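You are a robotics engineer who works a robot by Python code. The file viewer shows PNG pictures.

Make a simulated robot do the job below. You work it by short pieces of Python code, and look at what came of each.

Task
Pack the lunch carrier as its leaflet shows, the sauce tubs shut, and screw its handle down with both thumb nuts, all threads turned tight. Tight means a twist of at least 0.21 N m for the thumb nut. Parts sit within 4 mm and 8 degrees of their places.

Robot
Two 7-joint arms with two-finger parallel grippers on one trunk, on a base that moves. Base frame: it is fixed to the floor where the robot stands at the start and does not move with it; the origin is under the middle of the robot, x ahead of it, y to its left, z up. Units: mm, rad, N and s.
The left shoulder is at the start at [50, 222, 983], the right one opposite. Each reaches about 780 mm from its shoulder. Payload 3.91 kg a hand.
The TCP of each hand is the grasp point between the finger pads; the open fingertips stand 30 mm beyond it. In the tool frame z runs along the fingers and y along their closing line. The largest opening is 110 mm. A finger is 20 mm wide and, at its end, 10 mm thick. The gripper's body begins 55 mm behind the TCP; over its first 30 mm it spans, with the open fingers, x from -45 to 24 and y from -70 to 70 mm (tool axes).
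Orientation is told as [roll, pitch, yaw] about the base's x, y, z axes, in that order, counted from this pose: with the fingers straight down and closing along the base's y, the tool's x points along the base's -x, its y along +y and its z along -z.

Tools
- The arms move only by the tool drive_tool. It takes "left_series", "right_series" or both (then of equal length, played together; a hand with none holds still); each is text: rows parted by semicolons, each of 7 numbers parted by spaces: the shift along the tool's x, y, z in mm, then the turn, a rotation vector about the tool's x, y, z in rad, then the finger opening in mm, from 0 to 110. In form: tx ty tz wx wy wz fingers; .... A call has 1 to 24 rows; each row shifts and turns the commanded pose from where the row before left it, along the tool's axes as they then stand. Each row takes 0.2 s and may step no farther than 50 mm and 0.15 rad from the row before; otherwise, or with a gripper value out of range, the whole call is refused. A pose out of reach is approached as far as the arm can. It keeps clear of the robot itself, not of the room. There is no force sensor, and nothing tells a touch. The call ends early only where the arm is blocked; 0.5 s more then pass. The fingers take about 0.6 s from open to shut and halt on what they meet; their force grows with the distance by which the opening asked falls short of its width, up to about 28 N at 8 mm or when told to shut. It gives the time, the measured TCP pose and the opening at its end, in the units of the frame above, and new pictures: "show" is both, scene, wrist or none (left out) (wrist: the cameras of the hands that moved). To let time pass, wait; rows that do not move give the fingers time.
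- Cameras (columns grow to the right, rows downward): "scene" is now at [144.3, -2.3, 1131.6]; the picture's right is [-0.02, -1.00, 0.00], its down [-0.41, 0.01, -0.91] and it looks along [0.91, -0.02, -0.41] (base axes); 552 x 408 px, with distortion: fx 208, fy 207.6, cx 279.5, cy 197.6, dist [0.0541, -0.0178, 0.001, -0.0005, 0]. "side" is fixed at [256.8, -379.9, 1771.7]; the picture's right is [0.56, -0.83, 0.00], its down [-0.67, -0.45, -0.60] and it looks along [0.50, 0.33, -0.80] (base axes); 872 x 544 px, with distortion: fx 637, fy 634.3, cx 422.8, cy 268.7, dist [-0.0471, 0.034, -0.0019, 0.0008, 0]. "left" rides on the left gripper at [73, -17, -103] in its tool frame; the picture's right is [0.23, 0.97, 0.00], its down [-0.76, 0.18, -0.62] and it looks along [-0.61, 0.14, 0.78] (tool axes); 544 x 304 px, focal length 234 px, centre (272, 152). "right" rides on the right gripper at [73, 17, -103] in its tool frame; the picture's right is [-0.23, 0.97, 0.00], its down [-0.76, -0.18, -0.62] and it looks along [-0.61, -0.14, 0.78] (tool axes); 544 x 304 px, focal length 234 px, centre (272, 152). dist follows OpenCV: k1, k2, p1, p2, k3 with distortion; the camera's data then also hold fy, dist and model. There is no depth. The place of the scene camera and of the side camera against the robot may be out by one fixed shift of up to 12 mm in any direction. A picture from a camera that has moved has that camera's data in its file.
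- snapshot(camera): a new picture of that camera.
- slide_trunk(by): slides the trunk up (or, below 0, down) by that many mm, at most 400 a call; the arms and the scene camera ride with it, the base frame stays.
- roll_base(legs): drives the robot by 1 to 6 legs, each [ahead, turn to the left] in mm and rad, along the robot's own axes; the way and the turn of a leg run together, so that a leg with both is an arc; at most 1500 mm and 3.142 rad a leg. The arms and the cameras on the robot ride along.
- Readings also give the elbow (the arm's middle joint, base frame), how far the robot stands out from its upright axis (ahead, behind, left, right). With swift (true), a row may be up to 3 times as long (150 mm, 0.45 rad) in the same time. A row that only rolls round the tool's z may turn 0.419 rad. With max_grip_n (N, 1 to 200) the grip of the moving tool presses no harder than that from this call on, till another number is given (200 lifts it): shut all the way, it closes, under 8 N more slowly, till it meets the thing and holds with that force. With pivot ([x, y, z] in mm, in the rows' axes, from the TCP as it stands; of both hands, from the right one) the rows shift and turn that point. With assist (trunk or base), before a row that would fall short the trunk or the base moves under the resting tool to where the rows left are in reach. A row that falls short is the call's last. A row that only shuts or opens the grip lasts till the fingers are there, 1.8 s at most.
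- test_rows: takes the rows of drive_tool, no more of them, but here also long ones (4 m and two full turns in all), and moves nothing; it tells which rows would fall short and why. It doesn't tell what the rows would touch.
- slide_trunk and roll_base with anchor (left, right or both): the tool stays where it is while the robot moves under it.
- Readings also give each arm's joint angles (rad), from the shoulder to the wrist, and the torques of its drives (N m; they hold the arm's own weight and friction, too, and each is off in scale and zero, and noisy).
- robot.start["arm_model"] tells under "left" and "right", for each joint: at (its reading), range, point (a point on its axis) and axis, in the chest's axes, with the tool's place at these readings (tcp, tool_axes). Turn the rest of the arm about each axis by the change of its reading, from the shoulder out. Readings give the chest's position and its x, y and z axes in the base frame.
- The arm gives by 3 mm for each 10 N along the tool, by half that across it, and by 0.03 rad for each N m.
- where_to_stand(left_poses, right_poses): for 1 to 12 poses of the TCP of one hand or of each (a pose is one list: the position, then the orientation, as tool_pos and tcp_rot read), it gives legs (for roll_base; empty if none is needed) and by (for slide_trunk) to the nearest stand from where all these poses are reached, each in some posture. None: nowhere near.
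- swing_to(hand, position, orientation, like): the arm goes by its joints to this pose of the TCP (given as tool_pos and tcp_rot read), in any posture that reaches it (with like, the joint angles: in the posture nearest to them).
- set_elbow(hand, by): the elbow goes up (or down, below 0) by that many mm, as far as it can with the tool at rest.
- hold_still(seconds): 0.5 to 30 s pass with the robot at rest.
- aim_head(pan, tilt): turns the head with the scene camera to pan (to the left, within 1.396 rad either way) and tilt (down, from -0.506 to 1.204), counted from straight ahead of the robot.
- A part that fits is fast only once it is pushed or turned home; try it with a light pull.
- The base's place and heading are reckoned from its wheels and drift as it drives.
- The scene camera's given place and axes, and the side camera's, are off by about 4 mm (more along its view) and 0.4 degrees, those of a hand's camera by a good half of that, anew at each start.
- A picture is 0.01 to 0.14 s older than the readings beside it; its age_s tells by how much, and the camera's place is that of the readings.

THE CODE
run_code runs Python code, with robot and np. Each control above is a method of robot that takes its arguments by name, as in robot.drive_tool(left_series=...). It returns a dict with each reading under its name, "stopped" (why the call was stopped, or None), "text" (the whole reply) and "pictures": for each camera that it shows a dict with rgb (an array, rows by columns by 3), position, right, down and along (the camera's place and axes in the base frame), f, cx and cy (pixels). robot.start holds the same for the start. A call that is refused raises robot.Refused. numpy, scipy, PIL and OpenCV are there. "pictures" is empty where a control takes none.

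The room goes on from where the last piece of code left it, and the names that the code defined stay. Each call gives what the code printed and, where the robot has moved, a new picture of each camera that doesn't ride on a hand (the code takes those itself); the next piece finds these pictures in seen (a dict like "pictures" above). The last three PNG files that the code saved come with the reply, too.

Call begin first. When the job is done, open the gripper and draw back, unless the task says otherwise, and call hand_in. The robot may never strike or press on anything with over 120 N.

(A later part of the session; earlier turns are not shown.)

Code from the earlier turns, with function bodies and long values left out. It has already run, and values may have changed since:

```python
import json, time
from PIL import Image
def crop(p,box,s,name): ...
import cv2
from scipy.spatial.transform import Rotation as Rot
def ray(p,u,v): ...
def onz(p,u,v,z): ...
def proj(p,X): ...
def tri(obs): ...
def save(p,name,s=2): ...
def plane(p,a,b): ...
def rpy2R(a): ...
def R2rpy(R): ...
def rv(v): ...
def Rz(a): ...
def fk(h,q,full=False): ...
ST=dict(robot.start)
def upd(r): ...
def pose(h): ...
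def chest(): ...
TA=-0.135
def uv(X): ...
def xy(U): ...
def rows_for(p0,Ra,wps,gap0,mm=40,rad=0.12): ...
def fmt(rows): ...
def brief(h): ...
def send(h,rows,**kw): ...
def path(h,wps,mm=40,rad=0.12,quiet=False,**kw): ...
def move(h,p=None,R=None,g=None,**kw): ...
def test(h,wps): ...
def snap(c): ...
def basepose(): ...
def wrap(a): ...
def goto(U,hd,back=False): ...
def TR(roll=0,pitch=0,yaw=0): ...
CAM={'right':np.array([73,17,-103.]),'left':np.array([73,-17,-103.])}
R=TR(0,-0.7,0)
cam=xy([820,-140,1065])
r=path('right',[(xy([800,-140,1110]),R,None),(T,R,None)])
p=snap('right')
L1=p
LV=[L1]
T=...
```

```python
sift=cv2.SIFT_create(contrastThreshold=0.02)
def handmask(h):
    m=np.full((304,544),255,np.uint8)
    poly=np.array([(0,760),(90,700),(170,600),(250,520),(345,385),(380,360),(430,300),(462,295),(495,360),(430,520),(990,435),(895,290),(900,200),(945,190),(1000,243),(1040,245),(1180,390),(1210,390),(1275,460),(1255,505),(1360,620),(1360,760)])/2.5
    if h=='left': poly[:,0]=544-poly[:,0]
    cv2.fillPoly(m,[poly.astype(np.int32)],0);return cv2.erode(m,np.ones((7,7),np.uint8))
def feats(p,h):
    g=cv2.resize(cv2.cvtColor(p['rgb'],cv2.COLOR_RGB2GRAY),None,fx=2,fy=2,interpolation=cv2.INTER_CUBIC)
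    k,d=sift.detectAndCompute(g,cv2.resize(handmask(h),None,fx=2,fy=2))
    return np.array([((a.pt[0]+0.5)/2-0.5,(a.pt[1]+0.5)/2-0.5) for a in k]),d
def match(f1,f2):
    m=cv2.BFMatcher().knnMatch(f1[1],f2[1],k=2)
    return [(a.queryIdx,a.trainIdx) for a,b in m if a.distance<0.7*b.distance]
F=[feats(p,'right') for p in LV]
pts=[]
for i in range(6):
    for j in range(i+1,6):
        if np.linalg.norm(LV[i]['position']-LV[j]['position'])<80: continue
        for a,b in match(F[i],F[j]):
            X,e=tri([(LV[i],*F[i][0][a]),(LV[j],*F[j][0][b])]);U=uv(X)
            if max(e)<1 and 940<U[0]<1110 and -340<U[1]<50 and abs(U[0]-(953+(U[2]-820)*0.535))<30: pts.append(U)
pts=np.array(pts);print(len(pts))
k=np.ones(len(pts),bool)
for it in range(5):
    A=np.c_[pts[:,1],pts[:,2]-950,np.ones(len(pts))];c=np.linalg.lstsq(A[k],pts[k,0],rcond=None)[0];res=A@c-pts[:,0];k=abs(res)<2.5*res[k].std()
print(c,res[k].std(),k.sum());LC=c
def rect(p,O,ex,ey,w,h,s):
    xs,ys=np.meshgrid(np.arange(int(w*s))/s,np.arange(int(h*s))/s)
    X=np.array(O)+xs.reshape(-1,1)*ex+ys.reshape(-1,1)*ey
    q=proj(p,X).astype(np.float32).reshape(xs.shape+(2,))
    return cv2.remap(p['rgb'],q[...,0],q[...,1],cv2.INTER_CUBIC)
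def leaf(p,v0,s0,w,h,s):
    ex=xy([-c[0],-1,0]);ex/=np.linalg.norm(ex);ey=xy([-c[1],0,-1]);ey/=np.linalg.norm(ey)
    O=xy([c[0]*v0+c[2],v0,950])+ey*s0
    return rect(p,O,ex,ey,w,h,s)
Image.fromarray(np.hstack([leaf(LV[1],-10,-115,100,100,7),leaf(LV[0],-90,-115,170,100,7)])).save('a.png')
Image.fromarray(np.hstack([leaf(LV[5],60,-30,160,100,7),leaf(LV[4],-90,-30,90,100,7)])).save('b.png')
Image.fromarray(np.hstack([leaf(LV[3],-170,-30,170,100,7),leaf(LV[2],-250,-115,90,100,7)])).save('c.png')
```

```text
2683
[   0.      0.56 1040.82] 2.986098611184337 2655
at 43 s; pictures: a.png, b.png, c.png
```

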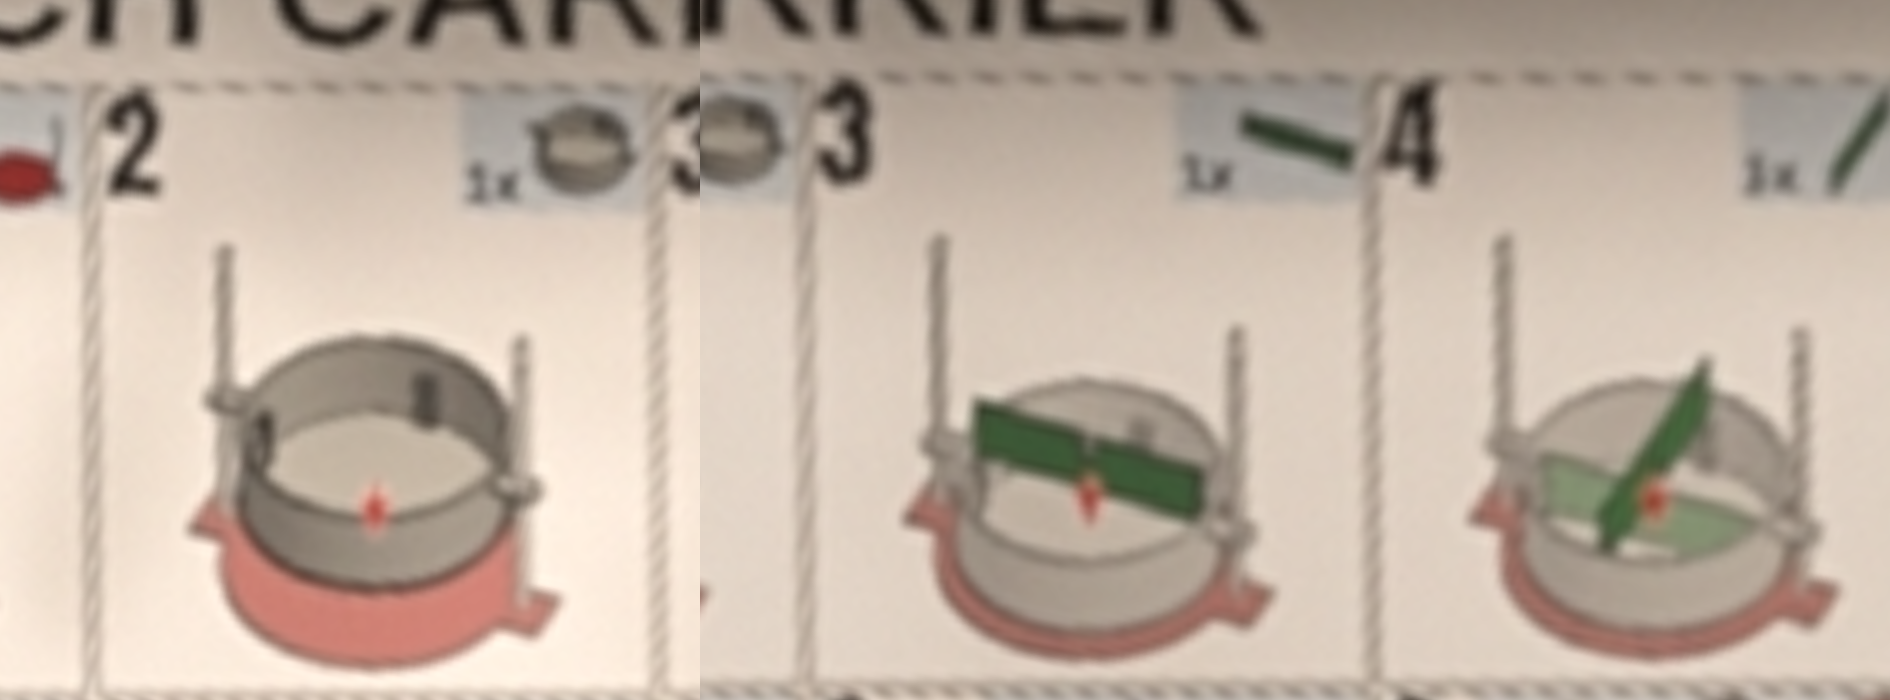

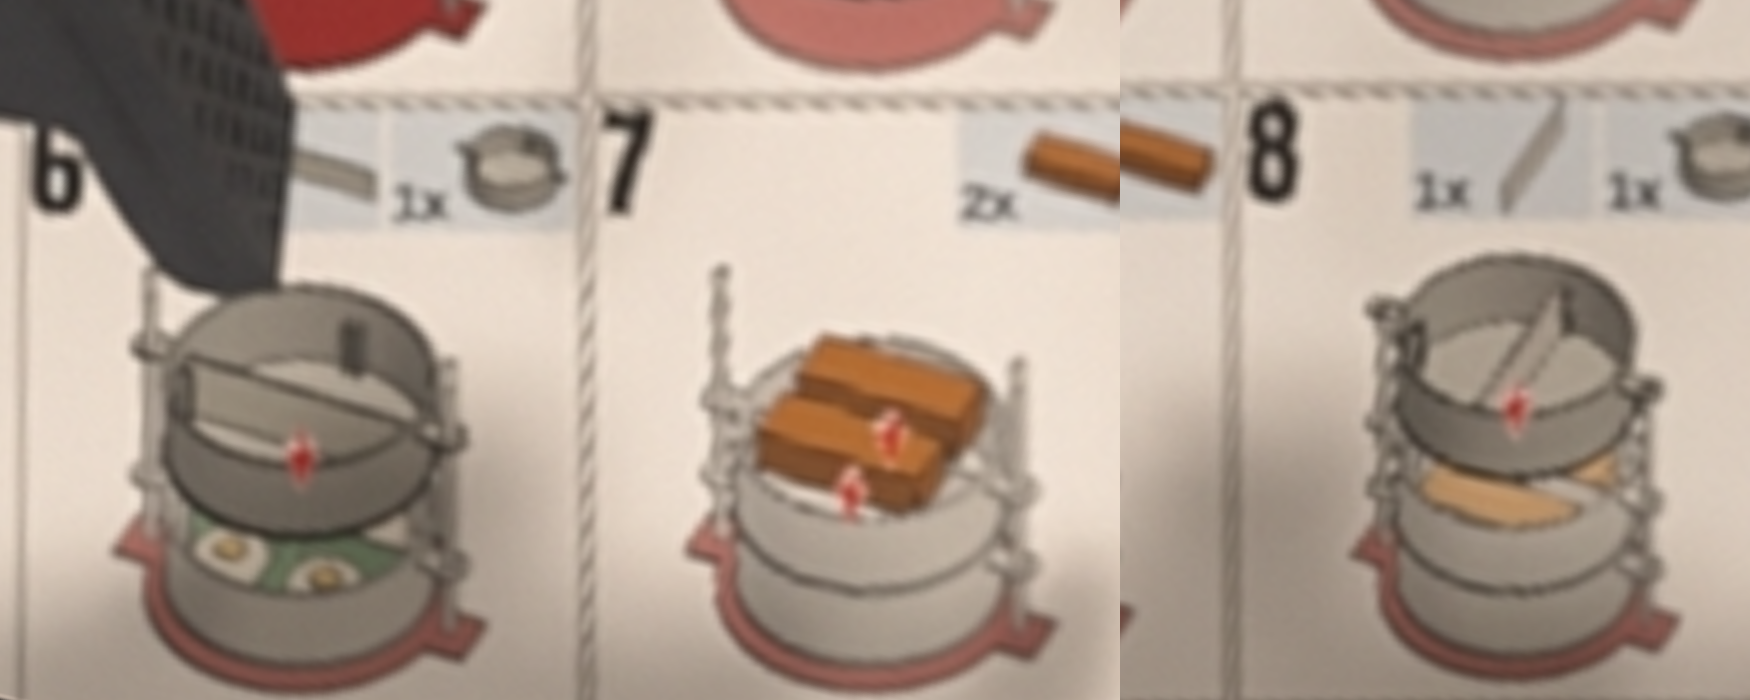

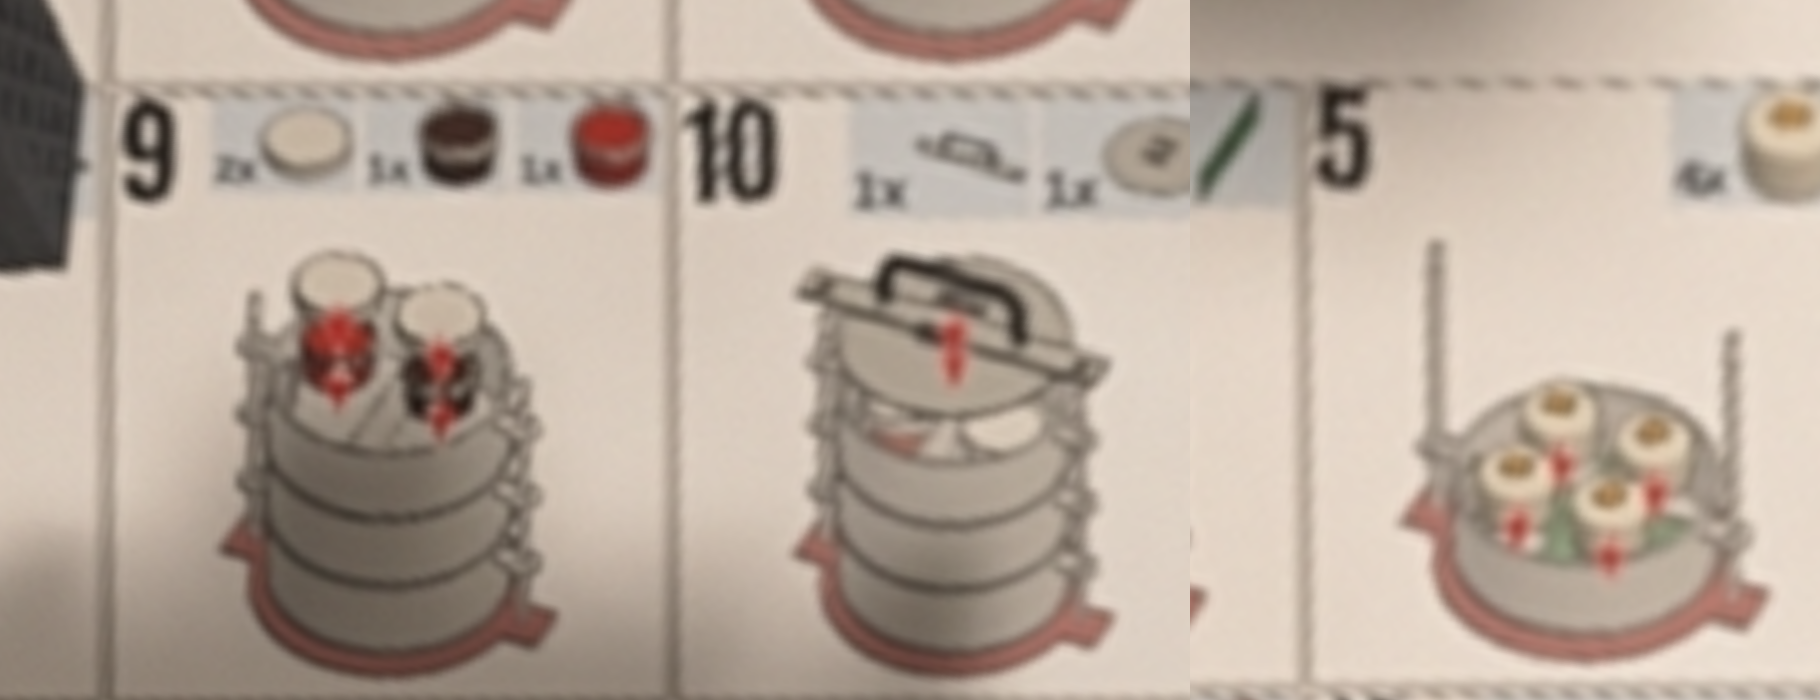

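```python
def shot(h):
    r=robot.snapshot(camera=h);p=dict(r['pictures'][h])
    if 'left_tool_pos' in r: upd(r)
    if h in('left','right'):
        p['T'],p['R']=pose(h);p['hand']=h;p['q']=np.array(ST[h+'_joint angles']);p['chest']=chest();p['gap']=ST[h+'_finger_gap']
    return p
r=robot.snapshot(camera='right');print(r.keys(),r['text'])
CV={'right':[],'left':[]}
for U,ang in [([930,-30,990],(0,-0.5,0)),([930,-140,990],(0,-0.5,0)),([930,-250,990],(0,-0.5,0))]:
    move('right',xy(U),TR(*ang),quiet=True);p=shot('right');CV['right'].append(p)
    print(uv(pose('right')[0]),ST['stopped'],p['R'].T@(p['position']-p['T']),p['R'].T@p['along'],p['R'].T@p['right'])
cv=CV['right']
Image.fromarray(np.hstack([leaf(cv[0],50,45,160,100,6),leaf(cv[1],-60,45,150,100,6)])).save('a.png')
Image.fromarray(np.hstack([leaf(cv[2],-200,45,160,100,7)])).save('b.png')
```

```text
dict_keys(['stopped', 'text', 'taken', 'pictures']) taken
[928.99 -29.23 989.2 ] None [  73.23   16.66 -102.84] [-0.61 -0.14  0.78] [-0.23  0.97  0.  ]
[ 929.78 -139.83  990.3 ] None [  70.4    16.85 -102.49] [-0.61 -0.14  0.78] [-0.23  0.97  0.  ]
[ 930.46 -250.35  990.7 ] None [  71.71   16.62 -102.03] [-0.61 -0.14  0.78] [-0.23  0.97  0.  ]
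at 46 s; pictures: scene, side, a.png, b.png
```

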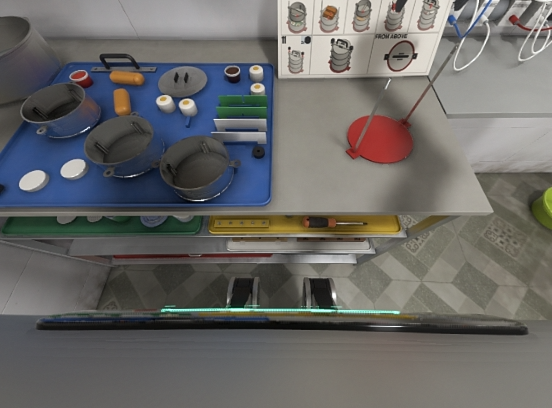

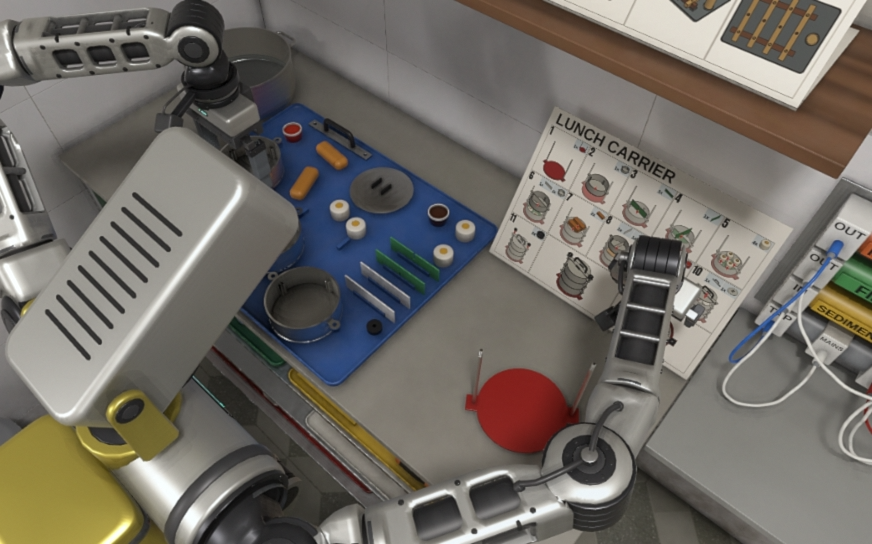

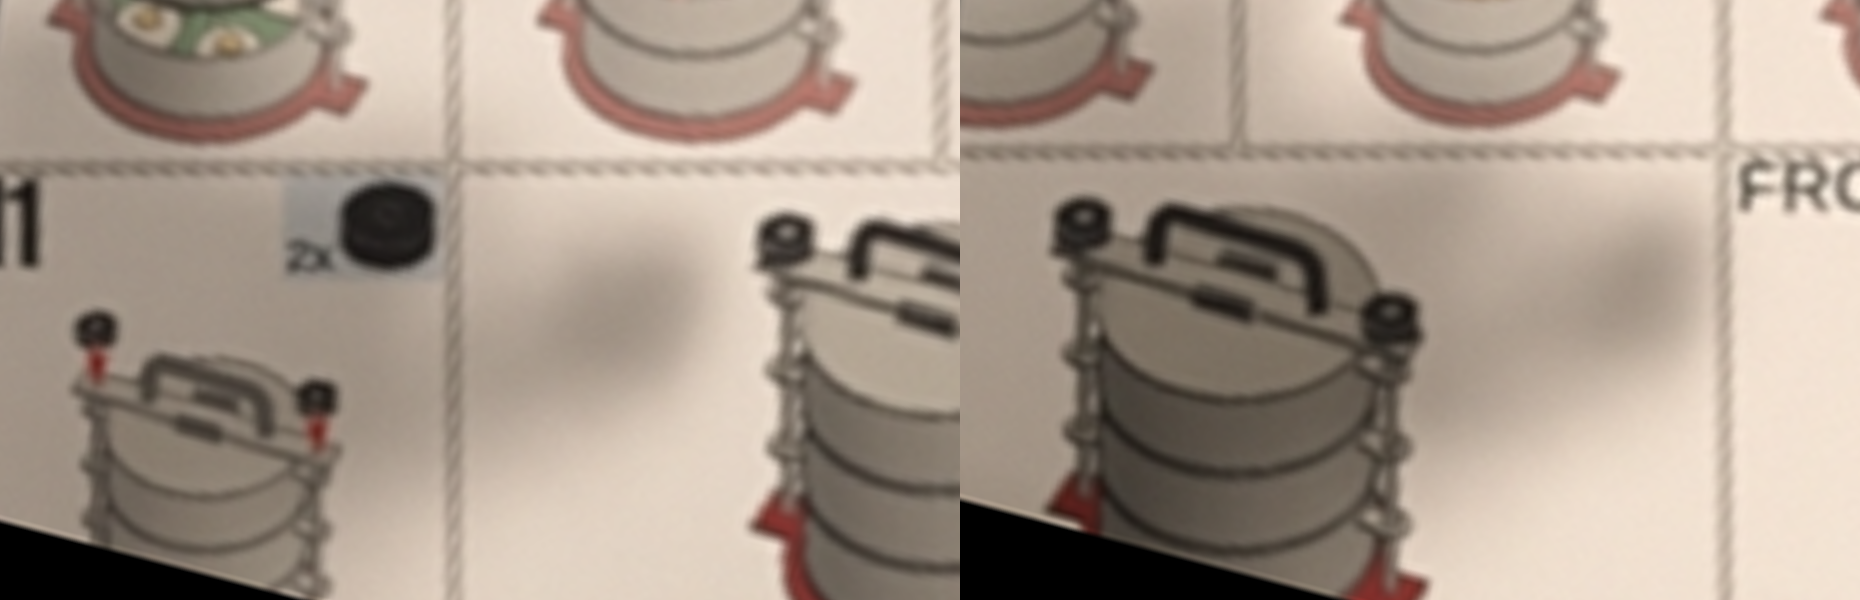

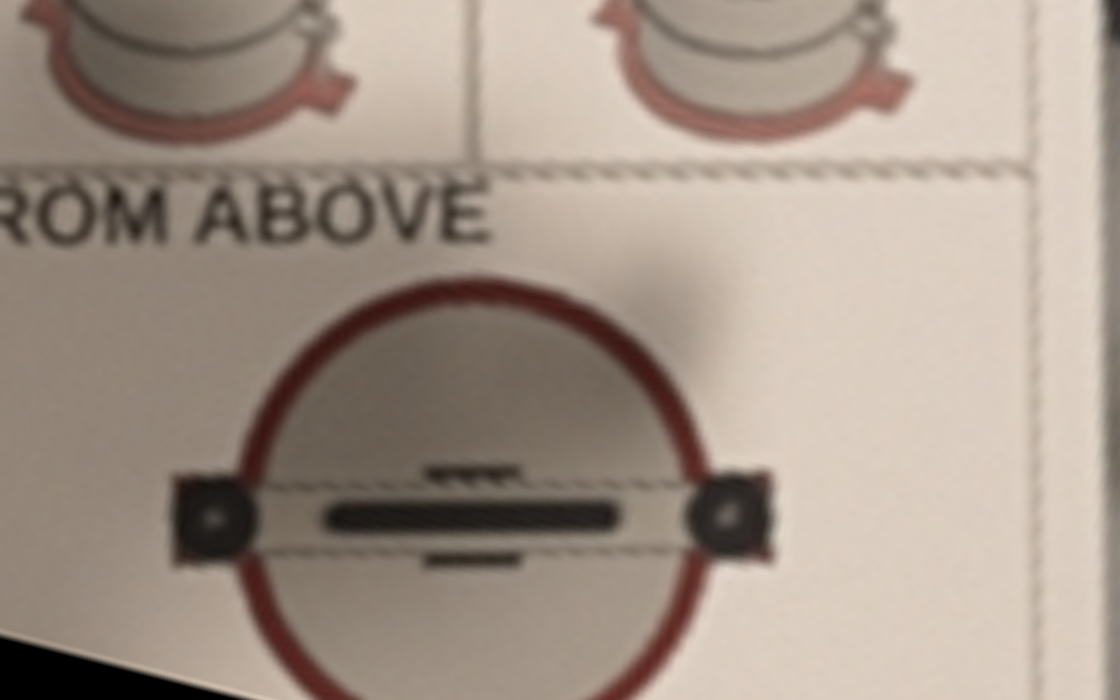

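```python
def gray(p): return cv2.cvtColor(p['rgb'],cv2.COLOR_RGB2GRAY)
def flow(p,q,h):
    a=cv2.goodFeaturesToTrack(gray(p),200,0.02,5,mask=handmask(h))
    b,st,_=cv2.calcOpticalFlowPyrLK(gray(p),gray(q),a,None,winSize=(15,15))
    return np.median((b-a)[st[:,0]==1,0],0)
r=move('right',xy([930,-200,990]),TR(0,-0.5,0),show='wrist');p0=r['pictures']['right'];print(p0['position'],p0['age_s'],ST['time_s'],ST['chest position'],ST['robot x, y, heading'])
for i in range(8):
    p=snap('right');print('snap',p['position'],flow(p0,p,'right'))
    r=upd(robot.hold_still(seconds=0.5));print(r['time_s'],r['right_tool_pos'],r['right_tcp_rot'],r['right_joint angles'],r['chest position'],r['robot x, y, heading'],r['right_joint torques'])
```

```text
right pos [893.9, -323.8, 991.1] rot [0.001, -0.498, -0.142] gap 110.0 q [1.752, 0.565, -1.773, 1.049, -1.63, 1.119, -2.609] elb [524.0, -386.5, 1157.6] chest z 1114.0 stopped None
[ 784.9 -291.3 1046.9] 0.024 47.2 [269.5, 16.2, 1114.0] [266.8, 16.9, -0.132]
snap [ 784.9 -291.3 1046.9] [0.01 0.  ]
47.7 [893.8, -323.8, 990.9] [0.003, -0.498, -0.142] [1.751, 0.565, -1.772, 1.049, -1.628, 1.117, -2.611] [269.5, 16.3, 1114.0] [266.8, 16.9, -0.132] [14.68, -0.61, 5.32, -1.21, -0.15, -0.31, -0.01]
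snap [ 784.8 -291.3 1046.9] [-0.22  0.3 ]
48.2 [893.9, -323.7, 991.0] [0.003, -0.498, -0.142] [1.751, 0.565, -1.772, 1.049, -1.628, 1.119, -2.611] [269.5, 16.3, 1114.0] [266.8, 16.9, -0.132] [15.02, -0.73, 5.34, -0.96, -0.17, -0.36, -0.02]
snap [ 784.9 -291.3 1046.9] [-0.31  0.29]
48.7 [893.9, -323.6, 991.0] [0.003, -0.498, -0.142] [1.751, 0.565, -1.772, 1.049, -1.628, 1.119, -2.611] [269.5, 16.3, 1114.0] [266.8, 16.9, -0.132] [14.96, -0.46, 5.34, -1.04, -0.16, -0.38, -0.05]
snap [ 784.9 -291.2 1046.9] [-0.44  0.23]
49.2 [893.9, -323.6, 991.0] [0.003, -0.498, -0.142] [1.751, 0.565, -1.772, 1.049, -1.628, 1.119, -2.611] [269.5, 16.3, 1114.0] [266.8, 16.9, -0.132] [14.95, -0.26, 5.22, -1.16, -0.14, -0.34, -0.05]
snap [ 784.9 -291.2 1046.9] [-0.44  0.23]
49.7 [893.9, -323.6, 991.0] [0.003, -0.498, -0.142] [1.751, 0.565, -1.772, 1.049, -1.628, 1.119, -2.611] [269.5, 16.3, 1114.0] [266.8, 16.9, -0.132] [14.9, -0.06, 5.23, -1.01, -0.15, -0.35, -0.03]
snap [ 784.9 -291.2 1046.9] [-0.4   0.26]
50.2 [893.9, -323.7, 991.0] [0.003, -0.498, -0.142] [1.751, 0.565, -1.772, 1.049, -1.628, 1.119, -2.611] [269.5, 16.3, 1114.0] [266.8, 16.9, -0.132] [14.89, -0.09, 5.33, -0.93, -0.16, -0.35, -0.04]
snap [ 784.9 -291.2 1046.9] [-0.35  0.23]
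50.7 [893.9, -323.7, 991.0] [0.003, -0.498, -0.142] [1.751, 0.565, -1.772, 1.049, -1.628, 1.119, -2.611] [269.5, 16.3, 1114.0] [266.8, 16.9, -0.132] [14.88, -0.23, 5.15, -0.95, -0.17, -0.35, -0.05]
snap [ 784.9 -291.2 1046.9] [-0.35  0.24]
51.2 [893.9, -323.7, 991.0] [0.003, -0.498, -0.142] [1.751, 0.565, -1.772, 1.049, -1.628, 1.119, -2.611] [269.5, 16.3, 1114.0] [266.8, 16.9, -0.132] [14.87, -0.48, 5.37, -1.04, -0.18, -0.34, -0.03]
at 51 s; pictures: scene, side
```

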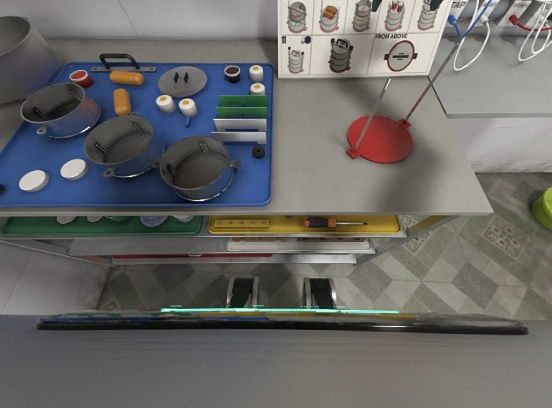

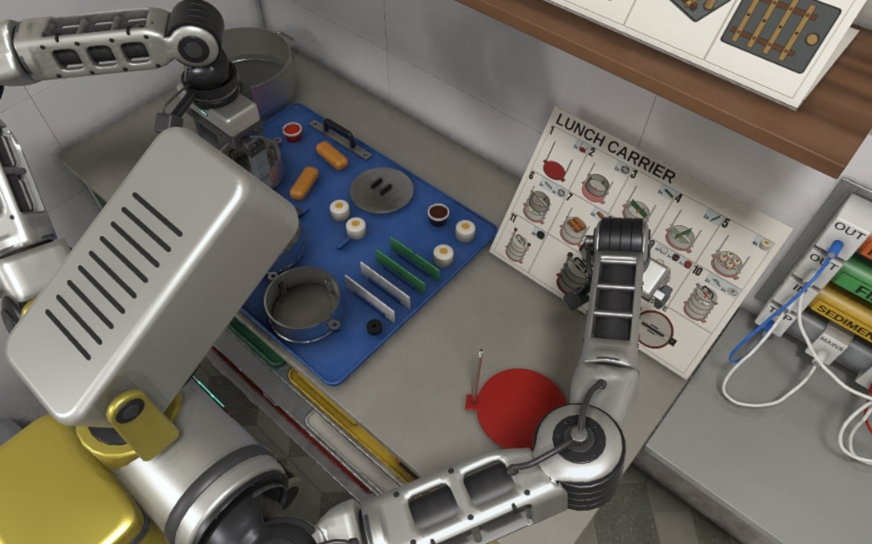

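```python
def roll(R,a): return R@Rz(a)
views=[([900,-150,1060],(0,-0.7,0),0),([900,-130,1060],(0,-0.8,0.3),0.3),([900,-170,1060],(0,-0.8,-0.3),0.5),([900,-150,1060],(0,-0.9,0),1.0),([900,-120,1060],(0,-1.0,0),1.57),([900,-150,1060],(0,-1.0,0),2.2),([900,-150,1060],(0,-1.05,0),2.7),([910,-150,1050],(0,-1.1,0),3.14),([910,-120,1060],(0,-1.1,-0.25),3.4),([900,-170,1060],(0,-1.05,0.1),4.0),([900,-180,1060],(0,-1.0,0),4.7)]
for U,ang,ro in views:
    Rr=roll(TR(*ang),ro);t=test('right',[(xy(U),Rr,None)])
    if not t.startswith('every'): print(U,ang,ro,t);break
    move('right',xy(U),Rr,quiet=True);upd(robot.hold_still(seconds=0.7));p=shot('right');CV['right'].append(p)
    print(uv(pose('right')[0]),ST['stopped'],p['R'].T@(p['position']-p['T']),ST['right_joint angles'],ST['right_elbow'])
def mosaic(ps,name,cols=3,s=1):
    ims=[p['rgb'] if isinstance(p,dict) else p for p in ps]
    while len(ims)%cols: ims.append(np.zeros_like(ims[0]))
    save(np.vstack([np.hstack(ims[i:i+cols]) for i in range(0,len(ims),cols)]),name,s)
mosaic(CV['right'][3:],'a.png')
```

```text
[ 898.97 -148.56 1058.8 ] None [  72.38   16.34 -101.44] [1.894, 0.642, -1.778, 1.417, -1.831, 1.105, -2.274] [504.8, -403.9, 1188.9]
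[ 899.51 -130.22 1060.5 ] None [  72.06   16.56 -102.62] [1.826, 0.714, -1.7, 1.461, -1.777, 0.923, -2.278] [492.3, -423.2, 1174.2]
[ 901.2  -170.16 1060.2 ] None [  72.14   17.21 -103.06] [1.887, 0.616, -1.791, 1.454, -2.063, 1.241, -1.405] [509.3, -393.4, 1185.5]
[ 899.25 -149.83 1059.6 ] None [  73.24   16.97 -102.63] [1.805, 0.721, -1.691, 1.571, -2.136, 1.052, -1.098] [494.5, -422.4, 1164.1]
[ 900.23 -120.64 1059.3 ] None [  72.92   17.64 -102.2 ] [1.723, 0.681, -1.609, 1.62, -2.325, 1.084, -0.426] [502.2, -411.4, 1147.1]
[ 901.05 -148.98 1060.4 ] None [  73.14   17.29 -103.49] [1.607, 0.754, -1.45, 1.637, -2.356, 1.1, 0.093] [491.4, -430.4, 1120.6]
[ 899.53 -150.4  1060.4 ] None [  72.79   18.33 -102.24] [1.522, 0.759, -1.356, 1.669, -2.45, 1.119, 0.59] [490.4, -430.1, 1103.6]
[ 910.83 -149.67 1048.5 ] None [  73.26   18.48 -102.4 ] [1.398, 0.728, -1.243, 1.642, -2.573, 1.103, 1.009] [494.4, -423.4, 1075.3]
[ 910.31 -120.58 1060.8 ] None [  72.8    17.73 -102.84] [1.391, 0.525, -1.187, 1.574, -2.747, 1.424, 1.421] [530.9, -375.5, 1069.2]
[ 899.25 -169.92 1060.4 ] None [  72.74   16.71 -103.17] [1.225, 0.756, -0.939, 1.67, -2.456, 1.136, 1.562] [479.9, -428.9, 1044.2]
[ 899.3  -180.71 1058.7 ] None [  72.81   16.23 -103.77] [1.159, 0.661, -0.784, 1.639, -2.545, 1.307, 2.225] [494.4, -411.7, 1023.2]
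at 74 s; pictures: scene, side, a.png
```

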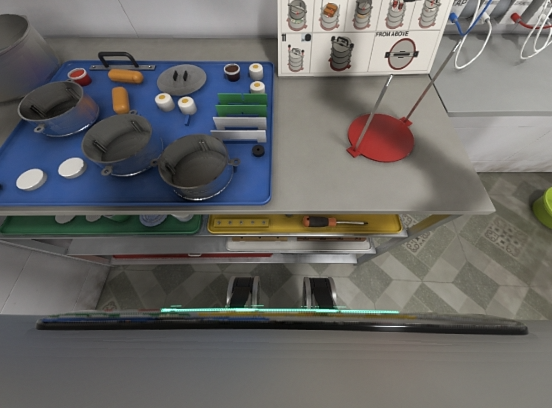

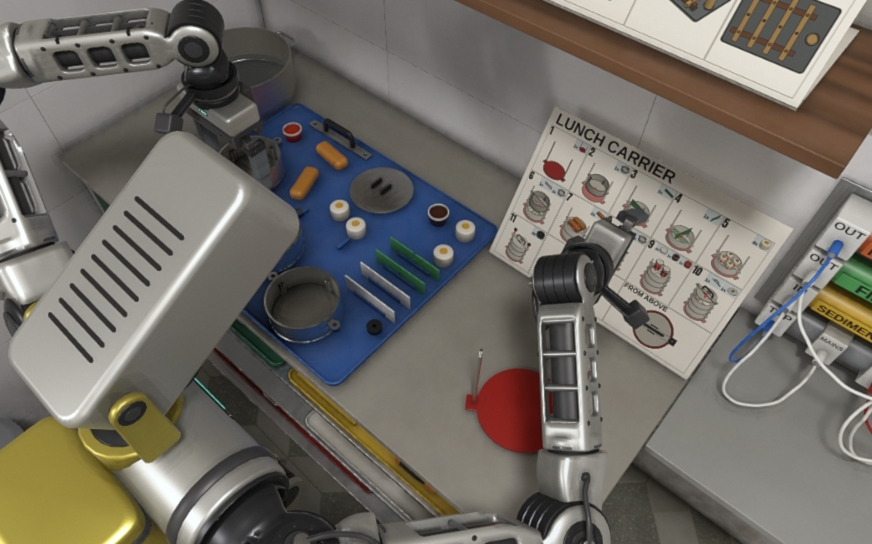

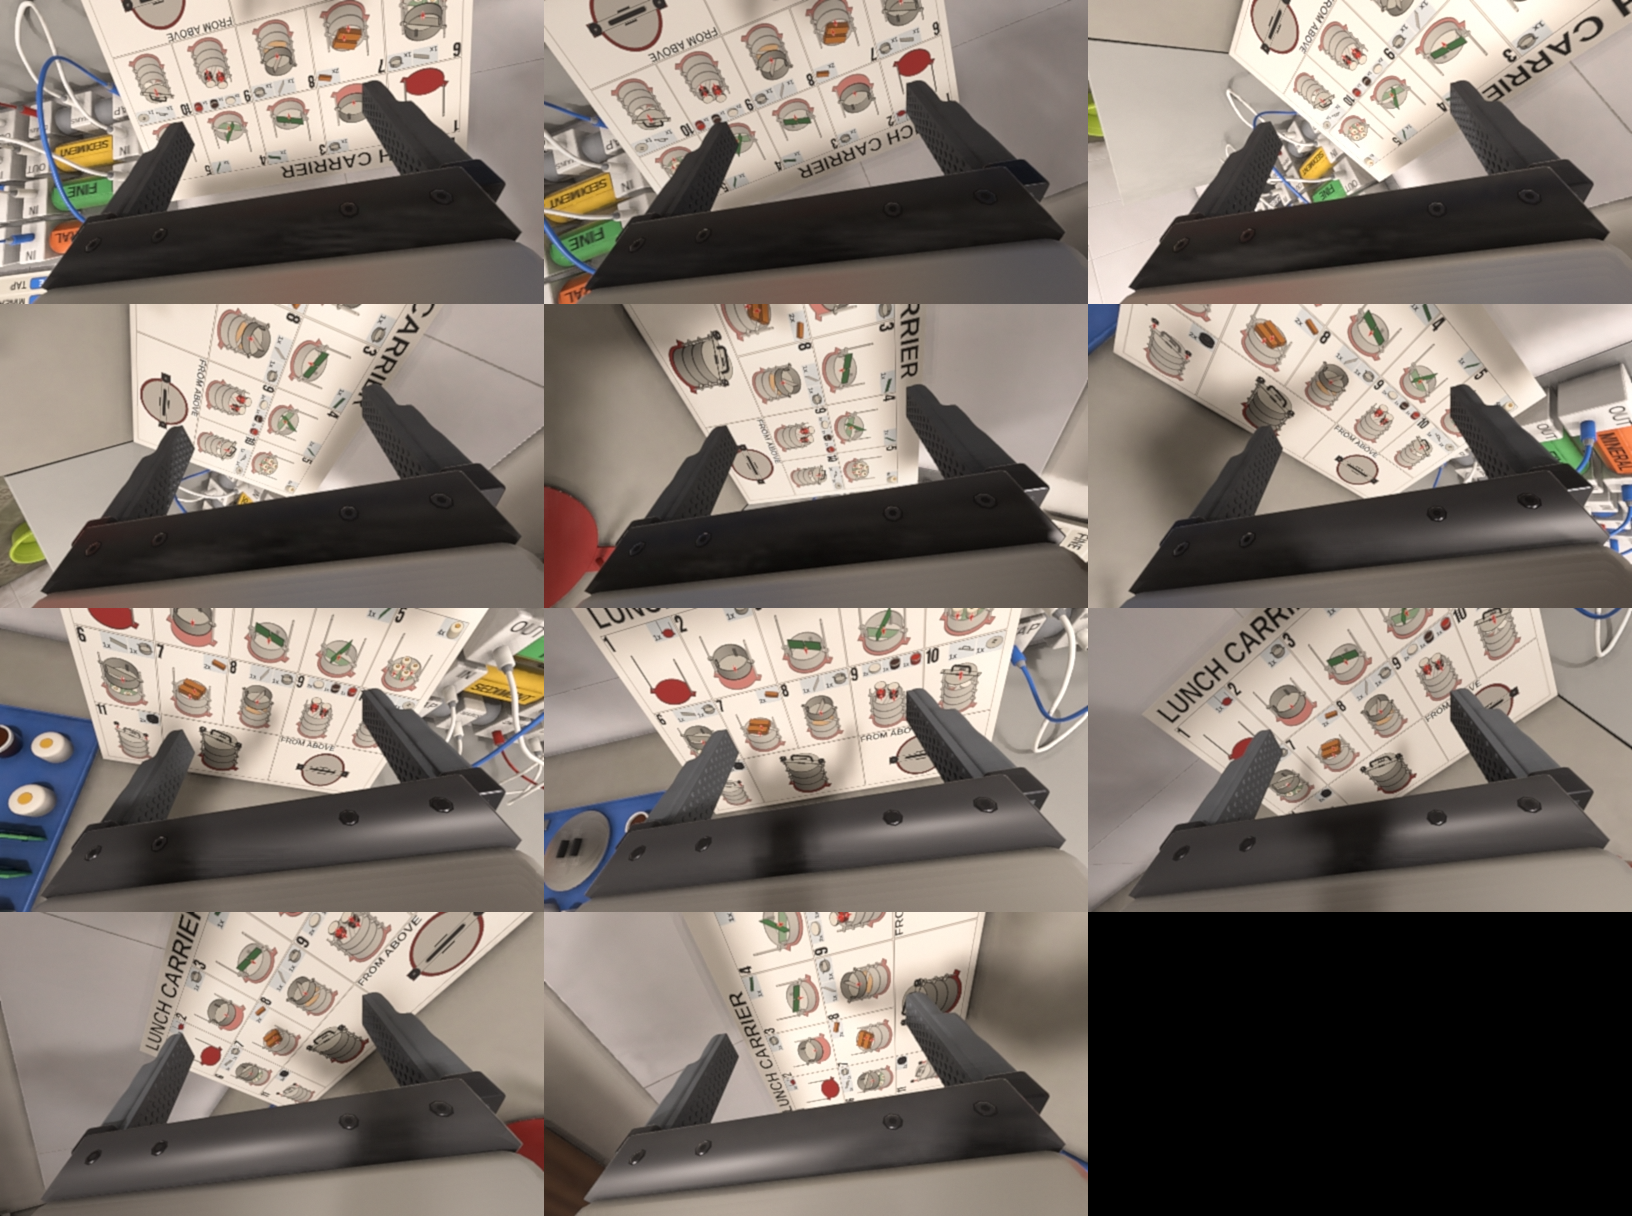

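```python
r=upd(robot.set_elbow(hand='right',by=100));brief('right')
path('right',[(xy([880,-150,1090]),roll(TR(0,-0.9,0),3.4),None),(xy([860,-150,1110]),roll(TR(0,-0.7,0),2.0),None),(xy([800,-150,1120]),roll(TR(0,-0.4,0),0.6),None)],rad=0.14)
from scipy.optimize import least_squares
from scipy.sparse import lil_matrix
def camR(p): 
    M=np.array([p['right'],p['down'],p['along']],float).T;U,_,Vt=np.linalg.svd(M);return U@Vt
def leafframe(c):
    ex=xy([-c[0],-1,0]);ex/=np.linalg.norm(ex);ey=xy([-c[1],0,-1]);ey-=ex*(ex@ey);ey/=np.linalg.norm(ey)
    O=xy([c[0]*75+c[2],75,950])-ey*160
    return O,ex,ey
def tracks(views,O,ex,ey,W=430,H=310,s=1.5):
    ims=[];ms=[]
    for p in views:
        g=cv2.cvtColor(rect(p,O,ex,ey,W,H,s),cv2.COLOR_RGB2GRAY).astype(np.float32)
        m=rect({**p,'rgb':handmask(p['hand'])},O,ex,ey,W,H,s)>250
        g=cv2.GaussianBlur(g,(0,0),1.0);ims.append(g);ms.append(cv2.erode(m.astype(np.uint8),np.ones((49,49),np.uint8),borderValue=0))
    obs=[];pts=[]
    for y in range(30,int(H*s)-30,16):
        for x in range(30,int(W*s)-30,16):
            vs=[i for i in range(len(views)) if ms[i][y,x]]
            if len(vs)<3: continue
            X=O+x/s*ex+y/s*ey
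            i0=min(vs,key=lambda i:np.linalg.norm(views[i]['position']-X))
            t=ims[i0][y-12:y+13,x-12:x+13];gy,gx=np.gradient(t);ev=np.linalg.eigvalsh([[np.mean(gx*gx),np.mean(gx*gy)],[np.mean(gx*gy),np.mean(gy*gy)]])
            if ev[0]<8: continue
            o=[]
            for i in vs:
                m=cv2.matchTemplate(ims[i][y-24:y+25,x-24:x+25],t,cv2.TM_CCOEFF_NORMED);_,mx,_,(a,b)=cv2.minMaxLoc(m)
                if mx<0.9 or not(0<a<24 and 0<b<24): continue
                z=m[b-1:b+2,a-1:a+2].astype(float);g=np.array([(z[1,2]-z[1,0])/2,(z[2,1]-z[0,1])/2]);hxy=(z[2,2]+z[0,0]-z[0,2]-z[2,0])/4
                d=-np.linalg.solve([[z[1,2]+z[1,0]-2*z[1,1],hxy],[hxy,z[2,1]+z[0,1]-2*z[1,1]]],g)
                if abs(d).max()>1: continue
                o.append((i,len(pts),*proj(views[i],O+(x+a-12+d[0])/s*ex+(y+b-12+d[1])/s*ey)[0]))
            if len(o)>=3: obs+=o;pts.append((x/s,y/s))
    return np.array(obs),np.array(pts)
O,ex,ey=leafframe(LC)
VW=CV['right']
obs,lp=tracks(VW,O,ex,ey);print(obs.shape,lp.shape,np.bincount(obs[:,0].astype(int)))
```

```text
right pos [868.4, -299.8, 1060.2] rot [-0.999, 0.011, 1.441] gap 110.0 q [1.627, 0.827, -1.475, 1.639, -2.307, 1.051, 2.545] elb [476.9, -443.8, 1125.0] chest z 1109.0 stopped None
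right pos [770.4, -256.0, 1120.9] rot [0.231, -0.331, -0.771] gap 110.0 q [2.124, 0.695, -1.756, 1.527, -1.454, 1.492, -1.726] elb [471.2, -414.3, 1229.6] chest z 1108.4 stopped None
(3004, 4) (446, 2) [177 143 132 265 266 190 214 245 219 236 227 215 260 215]
at 82 s; pictures: scene, side
```

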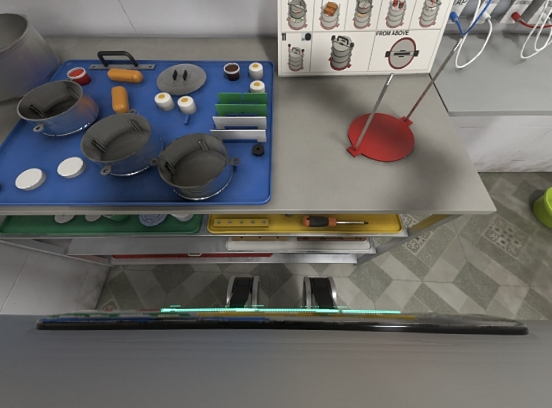

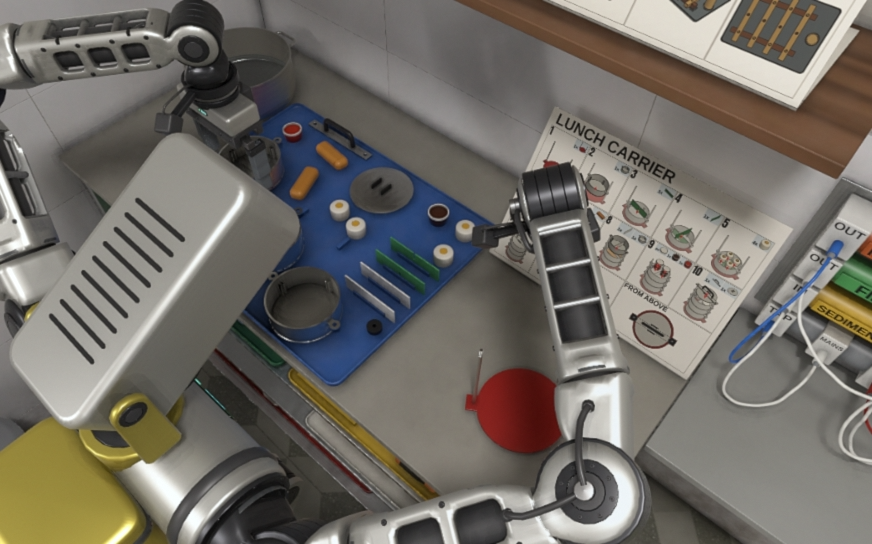

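```python
def bundle(VW,obs,lp,O,ex,ey,sp=0.6,sr=0.002,fitf=False):
    hands=sorted(set(p['hand'] for p in VW));nv=len(VW);npt=len(lp);vi=obs[:,0].astype(int);pi=obs[:,1].astype(int)
    Rs=np.array([camR(p) for p in VW]);Ps=np.array([p['position'] for p in VW],float);hi=np.array([hands.index(p['hand']) for p in VW]);nh=len(hands)
    n=np.cross(ex,ey);NG=3+9*nh
    def unpack(x): return x[:3],x[3:NG].reshape(nh,9),x[NG:NG+6*nv].reshape(nv,6),x[NG+6*nv:].reshape(npt,2)
    def res(x):
        pl,he,dv,pt=unpack(x)
        X=O+pt[:,:1]*ex+pt[:,1:]*ey+(pl[0]+pl[1]*(pt[:,:1]-200)/1000+pl[2]*(pt[:,1:]-150)/1000)*n
        Rc=Rot.from_rotvec(dv[:,3:]/1000).as_matrix()@Rs@Rot.from_rotvec(he[hi,3:6]/1000).as_matrix()
        Pc=Ps+dv[:,:3]+np.einsum('nij,nj->ni',Rs,he[hi,:3])
        Y=np.einsum('nji,nj->ni',Rc[vi],X[pi]-Pc[vi]);k=he[hi[vi],6:]
        q=Y[:,:2]/Y[:,2:]*(234.4+k[:,:1])+[272,152]+k[:,1:]
        return np.r_[((q-obs[:,2:])/0.25).ravel(),(dv/np.r_[[sp]*3,[sr*1000]*3]).ravel(),(he/np.r_[3,3,3,6,6,6,(2 if fitf else 0.001),0.7,0.7]).ravel()]
    x0=np.r_[np.zeros(NG+6*nv),lp.ravel()]
    Sp=lil_matrix((2*len(obs)+6*nv+9*nh,len(x0)),dtype=int)
    for k in range(len(obs)):
        cols=list(range(3))+list(range(3+9*hi[vi[k]],12+9*hi[vi[k]]))+list(range(NG+6*vi[k],NG+6*vi[k]+6))+[NG+6*nv+2*pi[k],NG+6*nv+2*pi[k]+1]
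        Sp[2*k,cols]=1;Sp[2*k+1,cols]=1
    for k in range(6*nv): Sp[2*len(obs)+k,NG+k]=1
    for k in range(9*nh): Sp[2*len(obs)+6*nv+k,3+k]=1
    from scipy.optimize._numdiff import approx_derivative,group_columns
    import scipy.sparse as ss, scipy.sparse.linalg as sl
    Sp=Sp.tocsr();grp=group_columns(Sp);x=x0
    for it in range(10):
        r=res(x);J=approx_derivative(res,x,method='2-point',abs_step=1e-4,sparsity=(Sp,grp))
        w=np.ones(len(r));m=2*len(obs)
        if it>1: w[:m]=1/np.sqrt(1+(r[:m]/1.5)**2)
        J=ss.diags(w)@J;H=(J.T@J).toarray();x=x-np.linalg.solve(H+1e-9*np.eye(len(x)),J.T@(w*r))
    sd=np.sqrt(np.diag(np.linalg.inv(H)))
    pl,he,dv,pt=unpack(x);r=res(x)
    print('px rms',np.sqrt(np.mean(r[:2*len(obs)]**2))*0.25,'plane',pl);print(hands,he,'\nsd',sd[3:NG].reshape(nh,9));print('dv',dv)
    return dict(zip(hands,he)),dv,pl,pt
t0=time.time();HE,dv,pl,pt=bundle(VW,obs,lp,O,ex,ey,fitf=True);print(time.time()-t0)
for p,d in zip(VW,dv):
    Tf,Rf=fk('right',p['q']);c0,cR=p['chest'];Tf=c0+cR@Tf;Rf=cR@Rf
    print(d[:3],'tool',p['T']+p['R']@CAM['right']-p['position'],'fk',Tf+Rf@CAM['right']-p['position'])
```

```text
px rms 0.06438886058865761 plane [  1.58   6.   -12.23]
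['right'] [[ 0.62 -1.45  2.05  2.33  1.55 -3.9   0.26 -0.46 -0.4 ]] 
sd [[0.24 0.54 1.13 1.09 1.21 2.02 0.38 0.07 0.26]]
dv [[ 0.66  0.48  0.37 -1.88 -0.51 -0.99]
 [-0.76  0.55 -0.22  0.17  1.45  0.76]
 [-0.65  0.43 -0.15  2.03  1.04 -0.95]
 [-0.99  0.08  1.24  0.2   0.03  0.2 ]
 [ 0.54 -0.22  0.03 -0.27 -0.38  0.36]
 [ 0.35  0.09 -1.04 -0.46 -1.04  0.86]
 [ 0.67 -0.78 -0.14 -0.53 -0.76  0.41]
 [ 0.04 -0.19  0.3  -0.81 -0.12  0.66]
 [-0.02 -0.89 -0.57  0.15  0.44 -0.74]
 [-0.16  0.92 -0.2  -0.45  0.18  0.36]
 [-0.15  0.54  0.23  0.75  0.72  0.8 ]
 [-0.57  0.14  0.17 -0.29 -0.4   0.04]
 [ 0.04 -0.76  0.02  0.44  0.08 -0.7 ]
 [ 1.01 -0.38 -0.03  0.06 -1.09 -0.6 ]]
1.1926531791687012
[0.66 0.48 0.37] tool [0.17 0.32 0.25] fk [-0.07 -0.18  1.89]
[-0.76  0.55 -0.22] tool [-2.48  0.48 -0.79] fk [-1.66  0.01  0.78]
[-0.65  0.43 -0.15] tool [-1.53  0.6   0.24] fk [-1.05  0.49 -1.38]
[-0.99  0.08  1.24] tool [-1.38  0.85  0.78] fk [-1.07 -0.26  0.36]
[ 0.54 -0.22  0.03] tool [-0.91  0.56 -0.29] fk [ 0.47  0.21 -0.89]
[ 0.35  0.09 -1.04] tool [-0.4   0.44 -0.66] fk [-0.14  0.35 -1.93]
[ 0.67 -0.78 -0.14] tool [-0.22 -0.16  0.35] fk [ 0.57 -0.3  -0.07]
[ 0.04 -0.19  0.3 ] tool [-1.    0.21 -0.11] fk [-0.62  1.71  1.62]
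[-0.02 -0.89 -0.57] tool [ 0.25  0.02 -0.53] fk [-0.51  0.71  0.59]
[-0.16  0.92 -0.2 ] tool [-0.66  1.39  0.04] fk [-0.36  1.1  -0.88]
[-0.15  0.54  0.23] tool [-0.44  1.56  0.04] fk [-0.21  0.23  0.18]
[-0.57  0.14  0.17] tool [0.27 0.6  0.42] fk [-0.46 -1.18 -0.16]
[ 0.04 -0.76  0.02] tool [ 0.11 -0.4  -0.13] fk [-0.01 -0.46 -0.85]
[ 1.01 -0.38 -0.03] tool [ 0.2  -0.23 -1.06] fk [ 0.3  -0.32 -0.36]
at 82 s; pictures: none, as the robot has not moved
```

```python
HEC={'right':HE['right'].copy(),'left':np.array([0,0,0,0,0,0,0,-0.5,-0.5])}
CR={h:camR(robot.start['pictures'][h]) for h in('left','right')}
# nominal camera axes in tool frame (mean over views for the right; mirrored for the left)
Mr=Rot.from_matrix([p['R'].T@camR(p) for p in VW]).mean().as_matrix();tr_=np.mean([p['R'].T@(p['position']-p['T']) for p in VW],0);print(Mr,tr_)
def cal(p):
    """picture with corrected camera"""
    if 'raw' in p: p={**p,**p['raw']}
    q=dict(p);q['raw']={k:p[k] for k in('position','right','down','along','f','cx','cy')}
    he=HEC[p['hand']];Rc=camR(p);q['position']=np.array(p['position'])+Rc@he[:3];Rc=Rc@rv(he[3:6]/1000)
    q['right'],q['down'],q['along']=Rc.T;q['f']=234.4+he[6];q['cx']=272+he[7];q['cy']=152+he[8];return q
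SV=[]
for U,ang in [([700,215,960],(0,0,0)),([760,370,960],(0,-0.1,0)),([680,540,960],(0,0,0)),([850,530,960],(0,-0.3,0)),([950,480,950],(0,-0.55,0)),([950,330,950],(0,-0.55,0)),([940,170,950],(0,-0.55,0)),([830,170,950],(0,-0.2,0))]:
    Rr=TR(*ang);t=test('left',[(xy(U),Rr,None)])
    if not t.startswith('every'): print(U,ang,t);continue
    move('left',xy(U),Rr,quiet=True);upd(robot.hold_still(seconds=0.5));p=shot('left');SV.append(p)
    print(uv(pose('left')[0]),ST['stopped'],ST['left_joint angles'],uv(ST['left_elbow']))
def up(p): return p['rgb'][::-1,::-1][100:]
mosaic([up(p) for p in SV[:2]],'a.png',1,3.2);mosaic([up(p) for p in SV[2:5]],'b.png',1,2.6);mosaic([up(p) for p in SV[5:]],'c.png',1,2.6)
```

```text
[[-0.23 -0.76 -0.61]
 [ 0.97 -0.18 -0.14]
 [ 0.   -0.62  0.78]] [  72.54   17.12 -102.66]
[699.33 213.47 959.3 ] None [-0.942, 2.562, 0.881, 1.817, 2.032, -1.182, 0.963] [ 531.34  425.69 1250.8 ]
[761.51 371.67 962.2 ] None [-0.93, 2.288, 0.764, 1.585, 1.934, -1.21, 0.52] [ 490.08  491.73 1219.1 ]
[679.41 538.44 959.1 ] None [-0.726, 1.873, 0.632, 1.518, 1.805, -1.473, 0.122] [ 394.36  553.72 1172.8 ]
[850.27 530.26 960.4 ] None [-1.121, 2.316, 0.717, 0.913, 2.157, -1.079, -0.105] [ 510.84  485.98 1186.2 ]
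[950, 480, 950] (0, -0.55, 0) left hand would fall short: row 1 (row 1: joint 1, 2 at its end (1 is at the shoulder); short by 45.0 mm and 0.105 rad; another posture of the arm reaches the last pose; with assist the robot looks for a place from which the rows are in reach)
[950, 330, 950] (0, -0.55, 0) left hand would fall short: row 1 (row 1: joint 1, 2 at its end (1 is at the shoulder); short by 66.0 mm and 0.07 rad; another posture of the arm reaches the last pose; with assist the robot looks for a place from which the rows are in reach)
[940, 170, 950] (0, -0.55, 0) left hand would fall short: row 1 (row 1: joint 1, 2 at its end (1 is at the shoulder); short by 163.0 mm and 0.105 rad; another posture of the arm reaches the last pose; with assist the robot looks for a place from which the rows are in reach)
[830, 170, 950] (0, -0.2, 0) left hand would fall short: row 1 (row 1: joint 1, 2 at its end (1 is at the shoulder); short by 99.0 mm and 0.017 rad; another posture of the arm reaches the last pose; with assist the robot looks for a place from which the rows are in reach)
Traceback (most recent call last):
  File "code19", line 19, in <module>
    mosaic([up(p) for p in SV[:2]],'a.png',1,3.2);mosaic([up(p) for p in SV[2:5]],'b.png',1,2.6);mosaic([up(p) for p in SV[5:]],'c.png',1,2.6)
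                                                                                                 ~~~~~~^^^^^^^^^^^^^^^^^^^^^^^^^^^^^^^^^^^^^^^
  File "code16", line 12, in mosaic
    save(np.vstack([np.hstack(ims[i:i+cols]) for i in range(0,len(ims),cols)]),name,s)
         ~~~~~~~~~^^^^^^^^^^^^^^^^^^^^^^^^^^^^^^^^^^^^^^^^^^^^^^^^^^^^^^^^^^^^
ValueError: need at least one array to concatenate
at 91 s; pictures: scene, side, a.png, b.png
```

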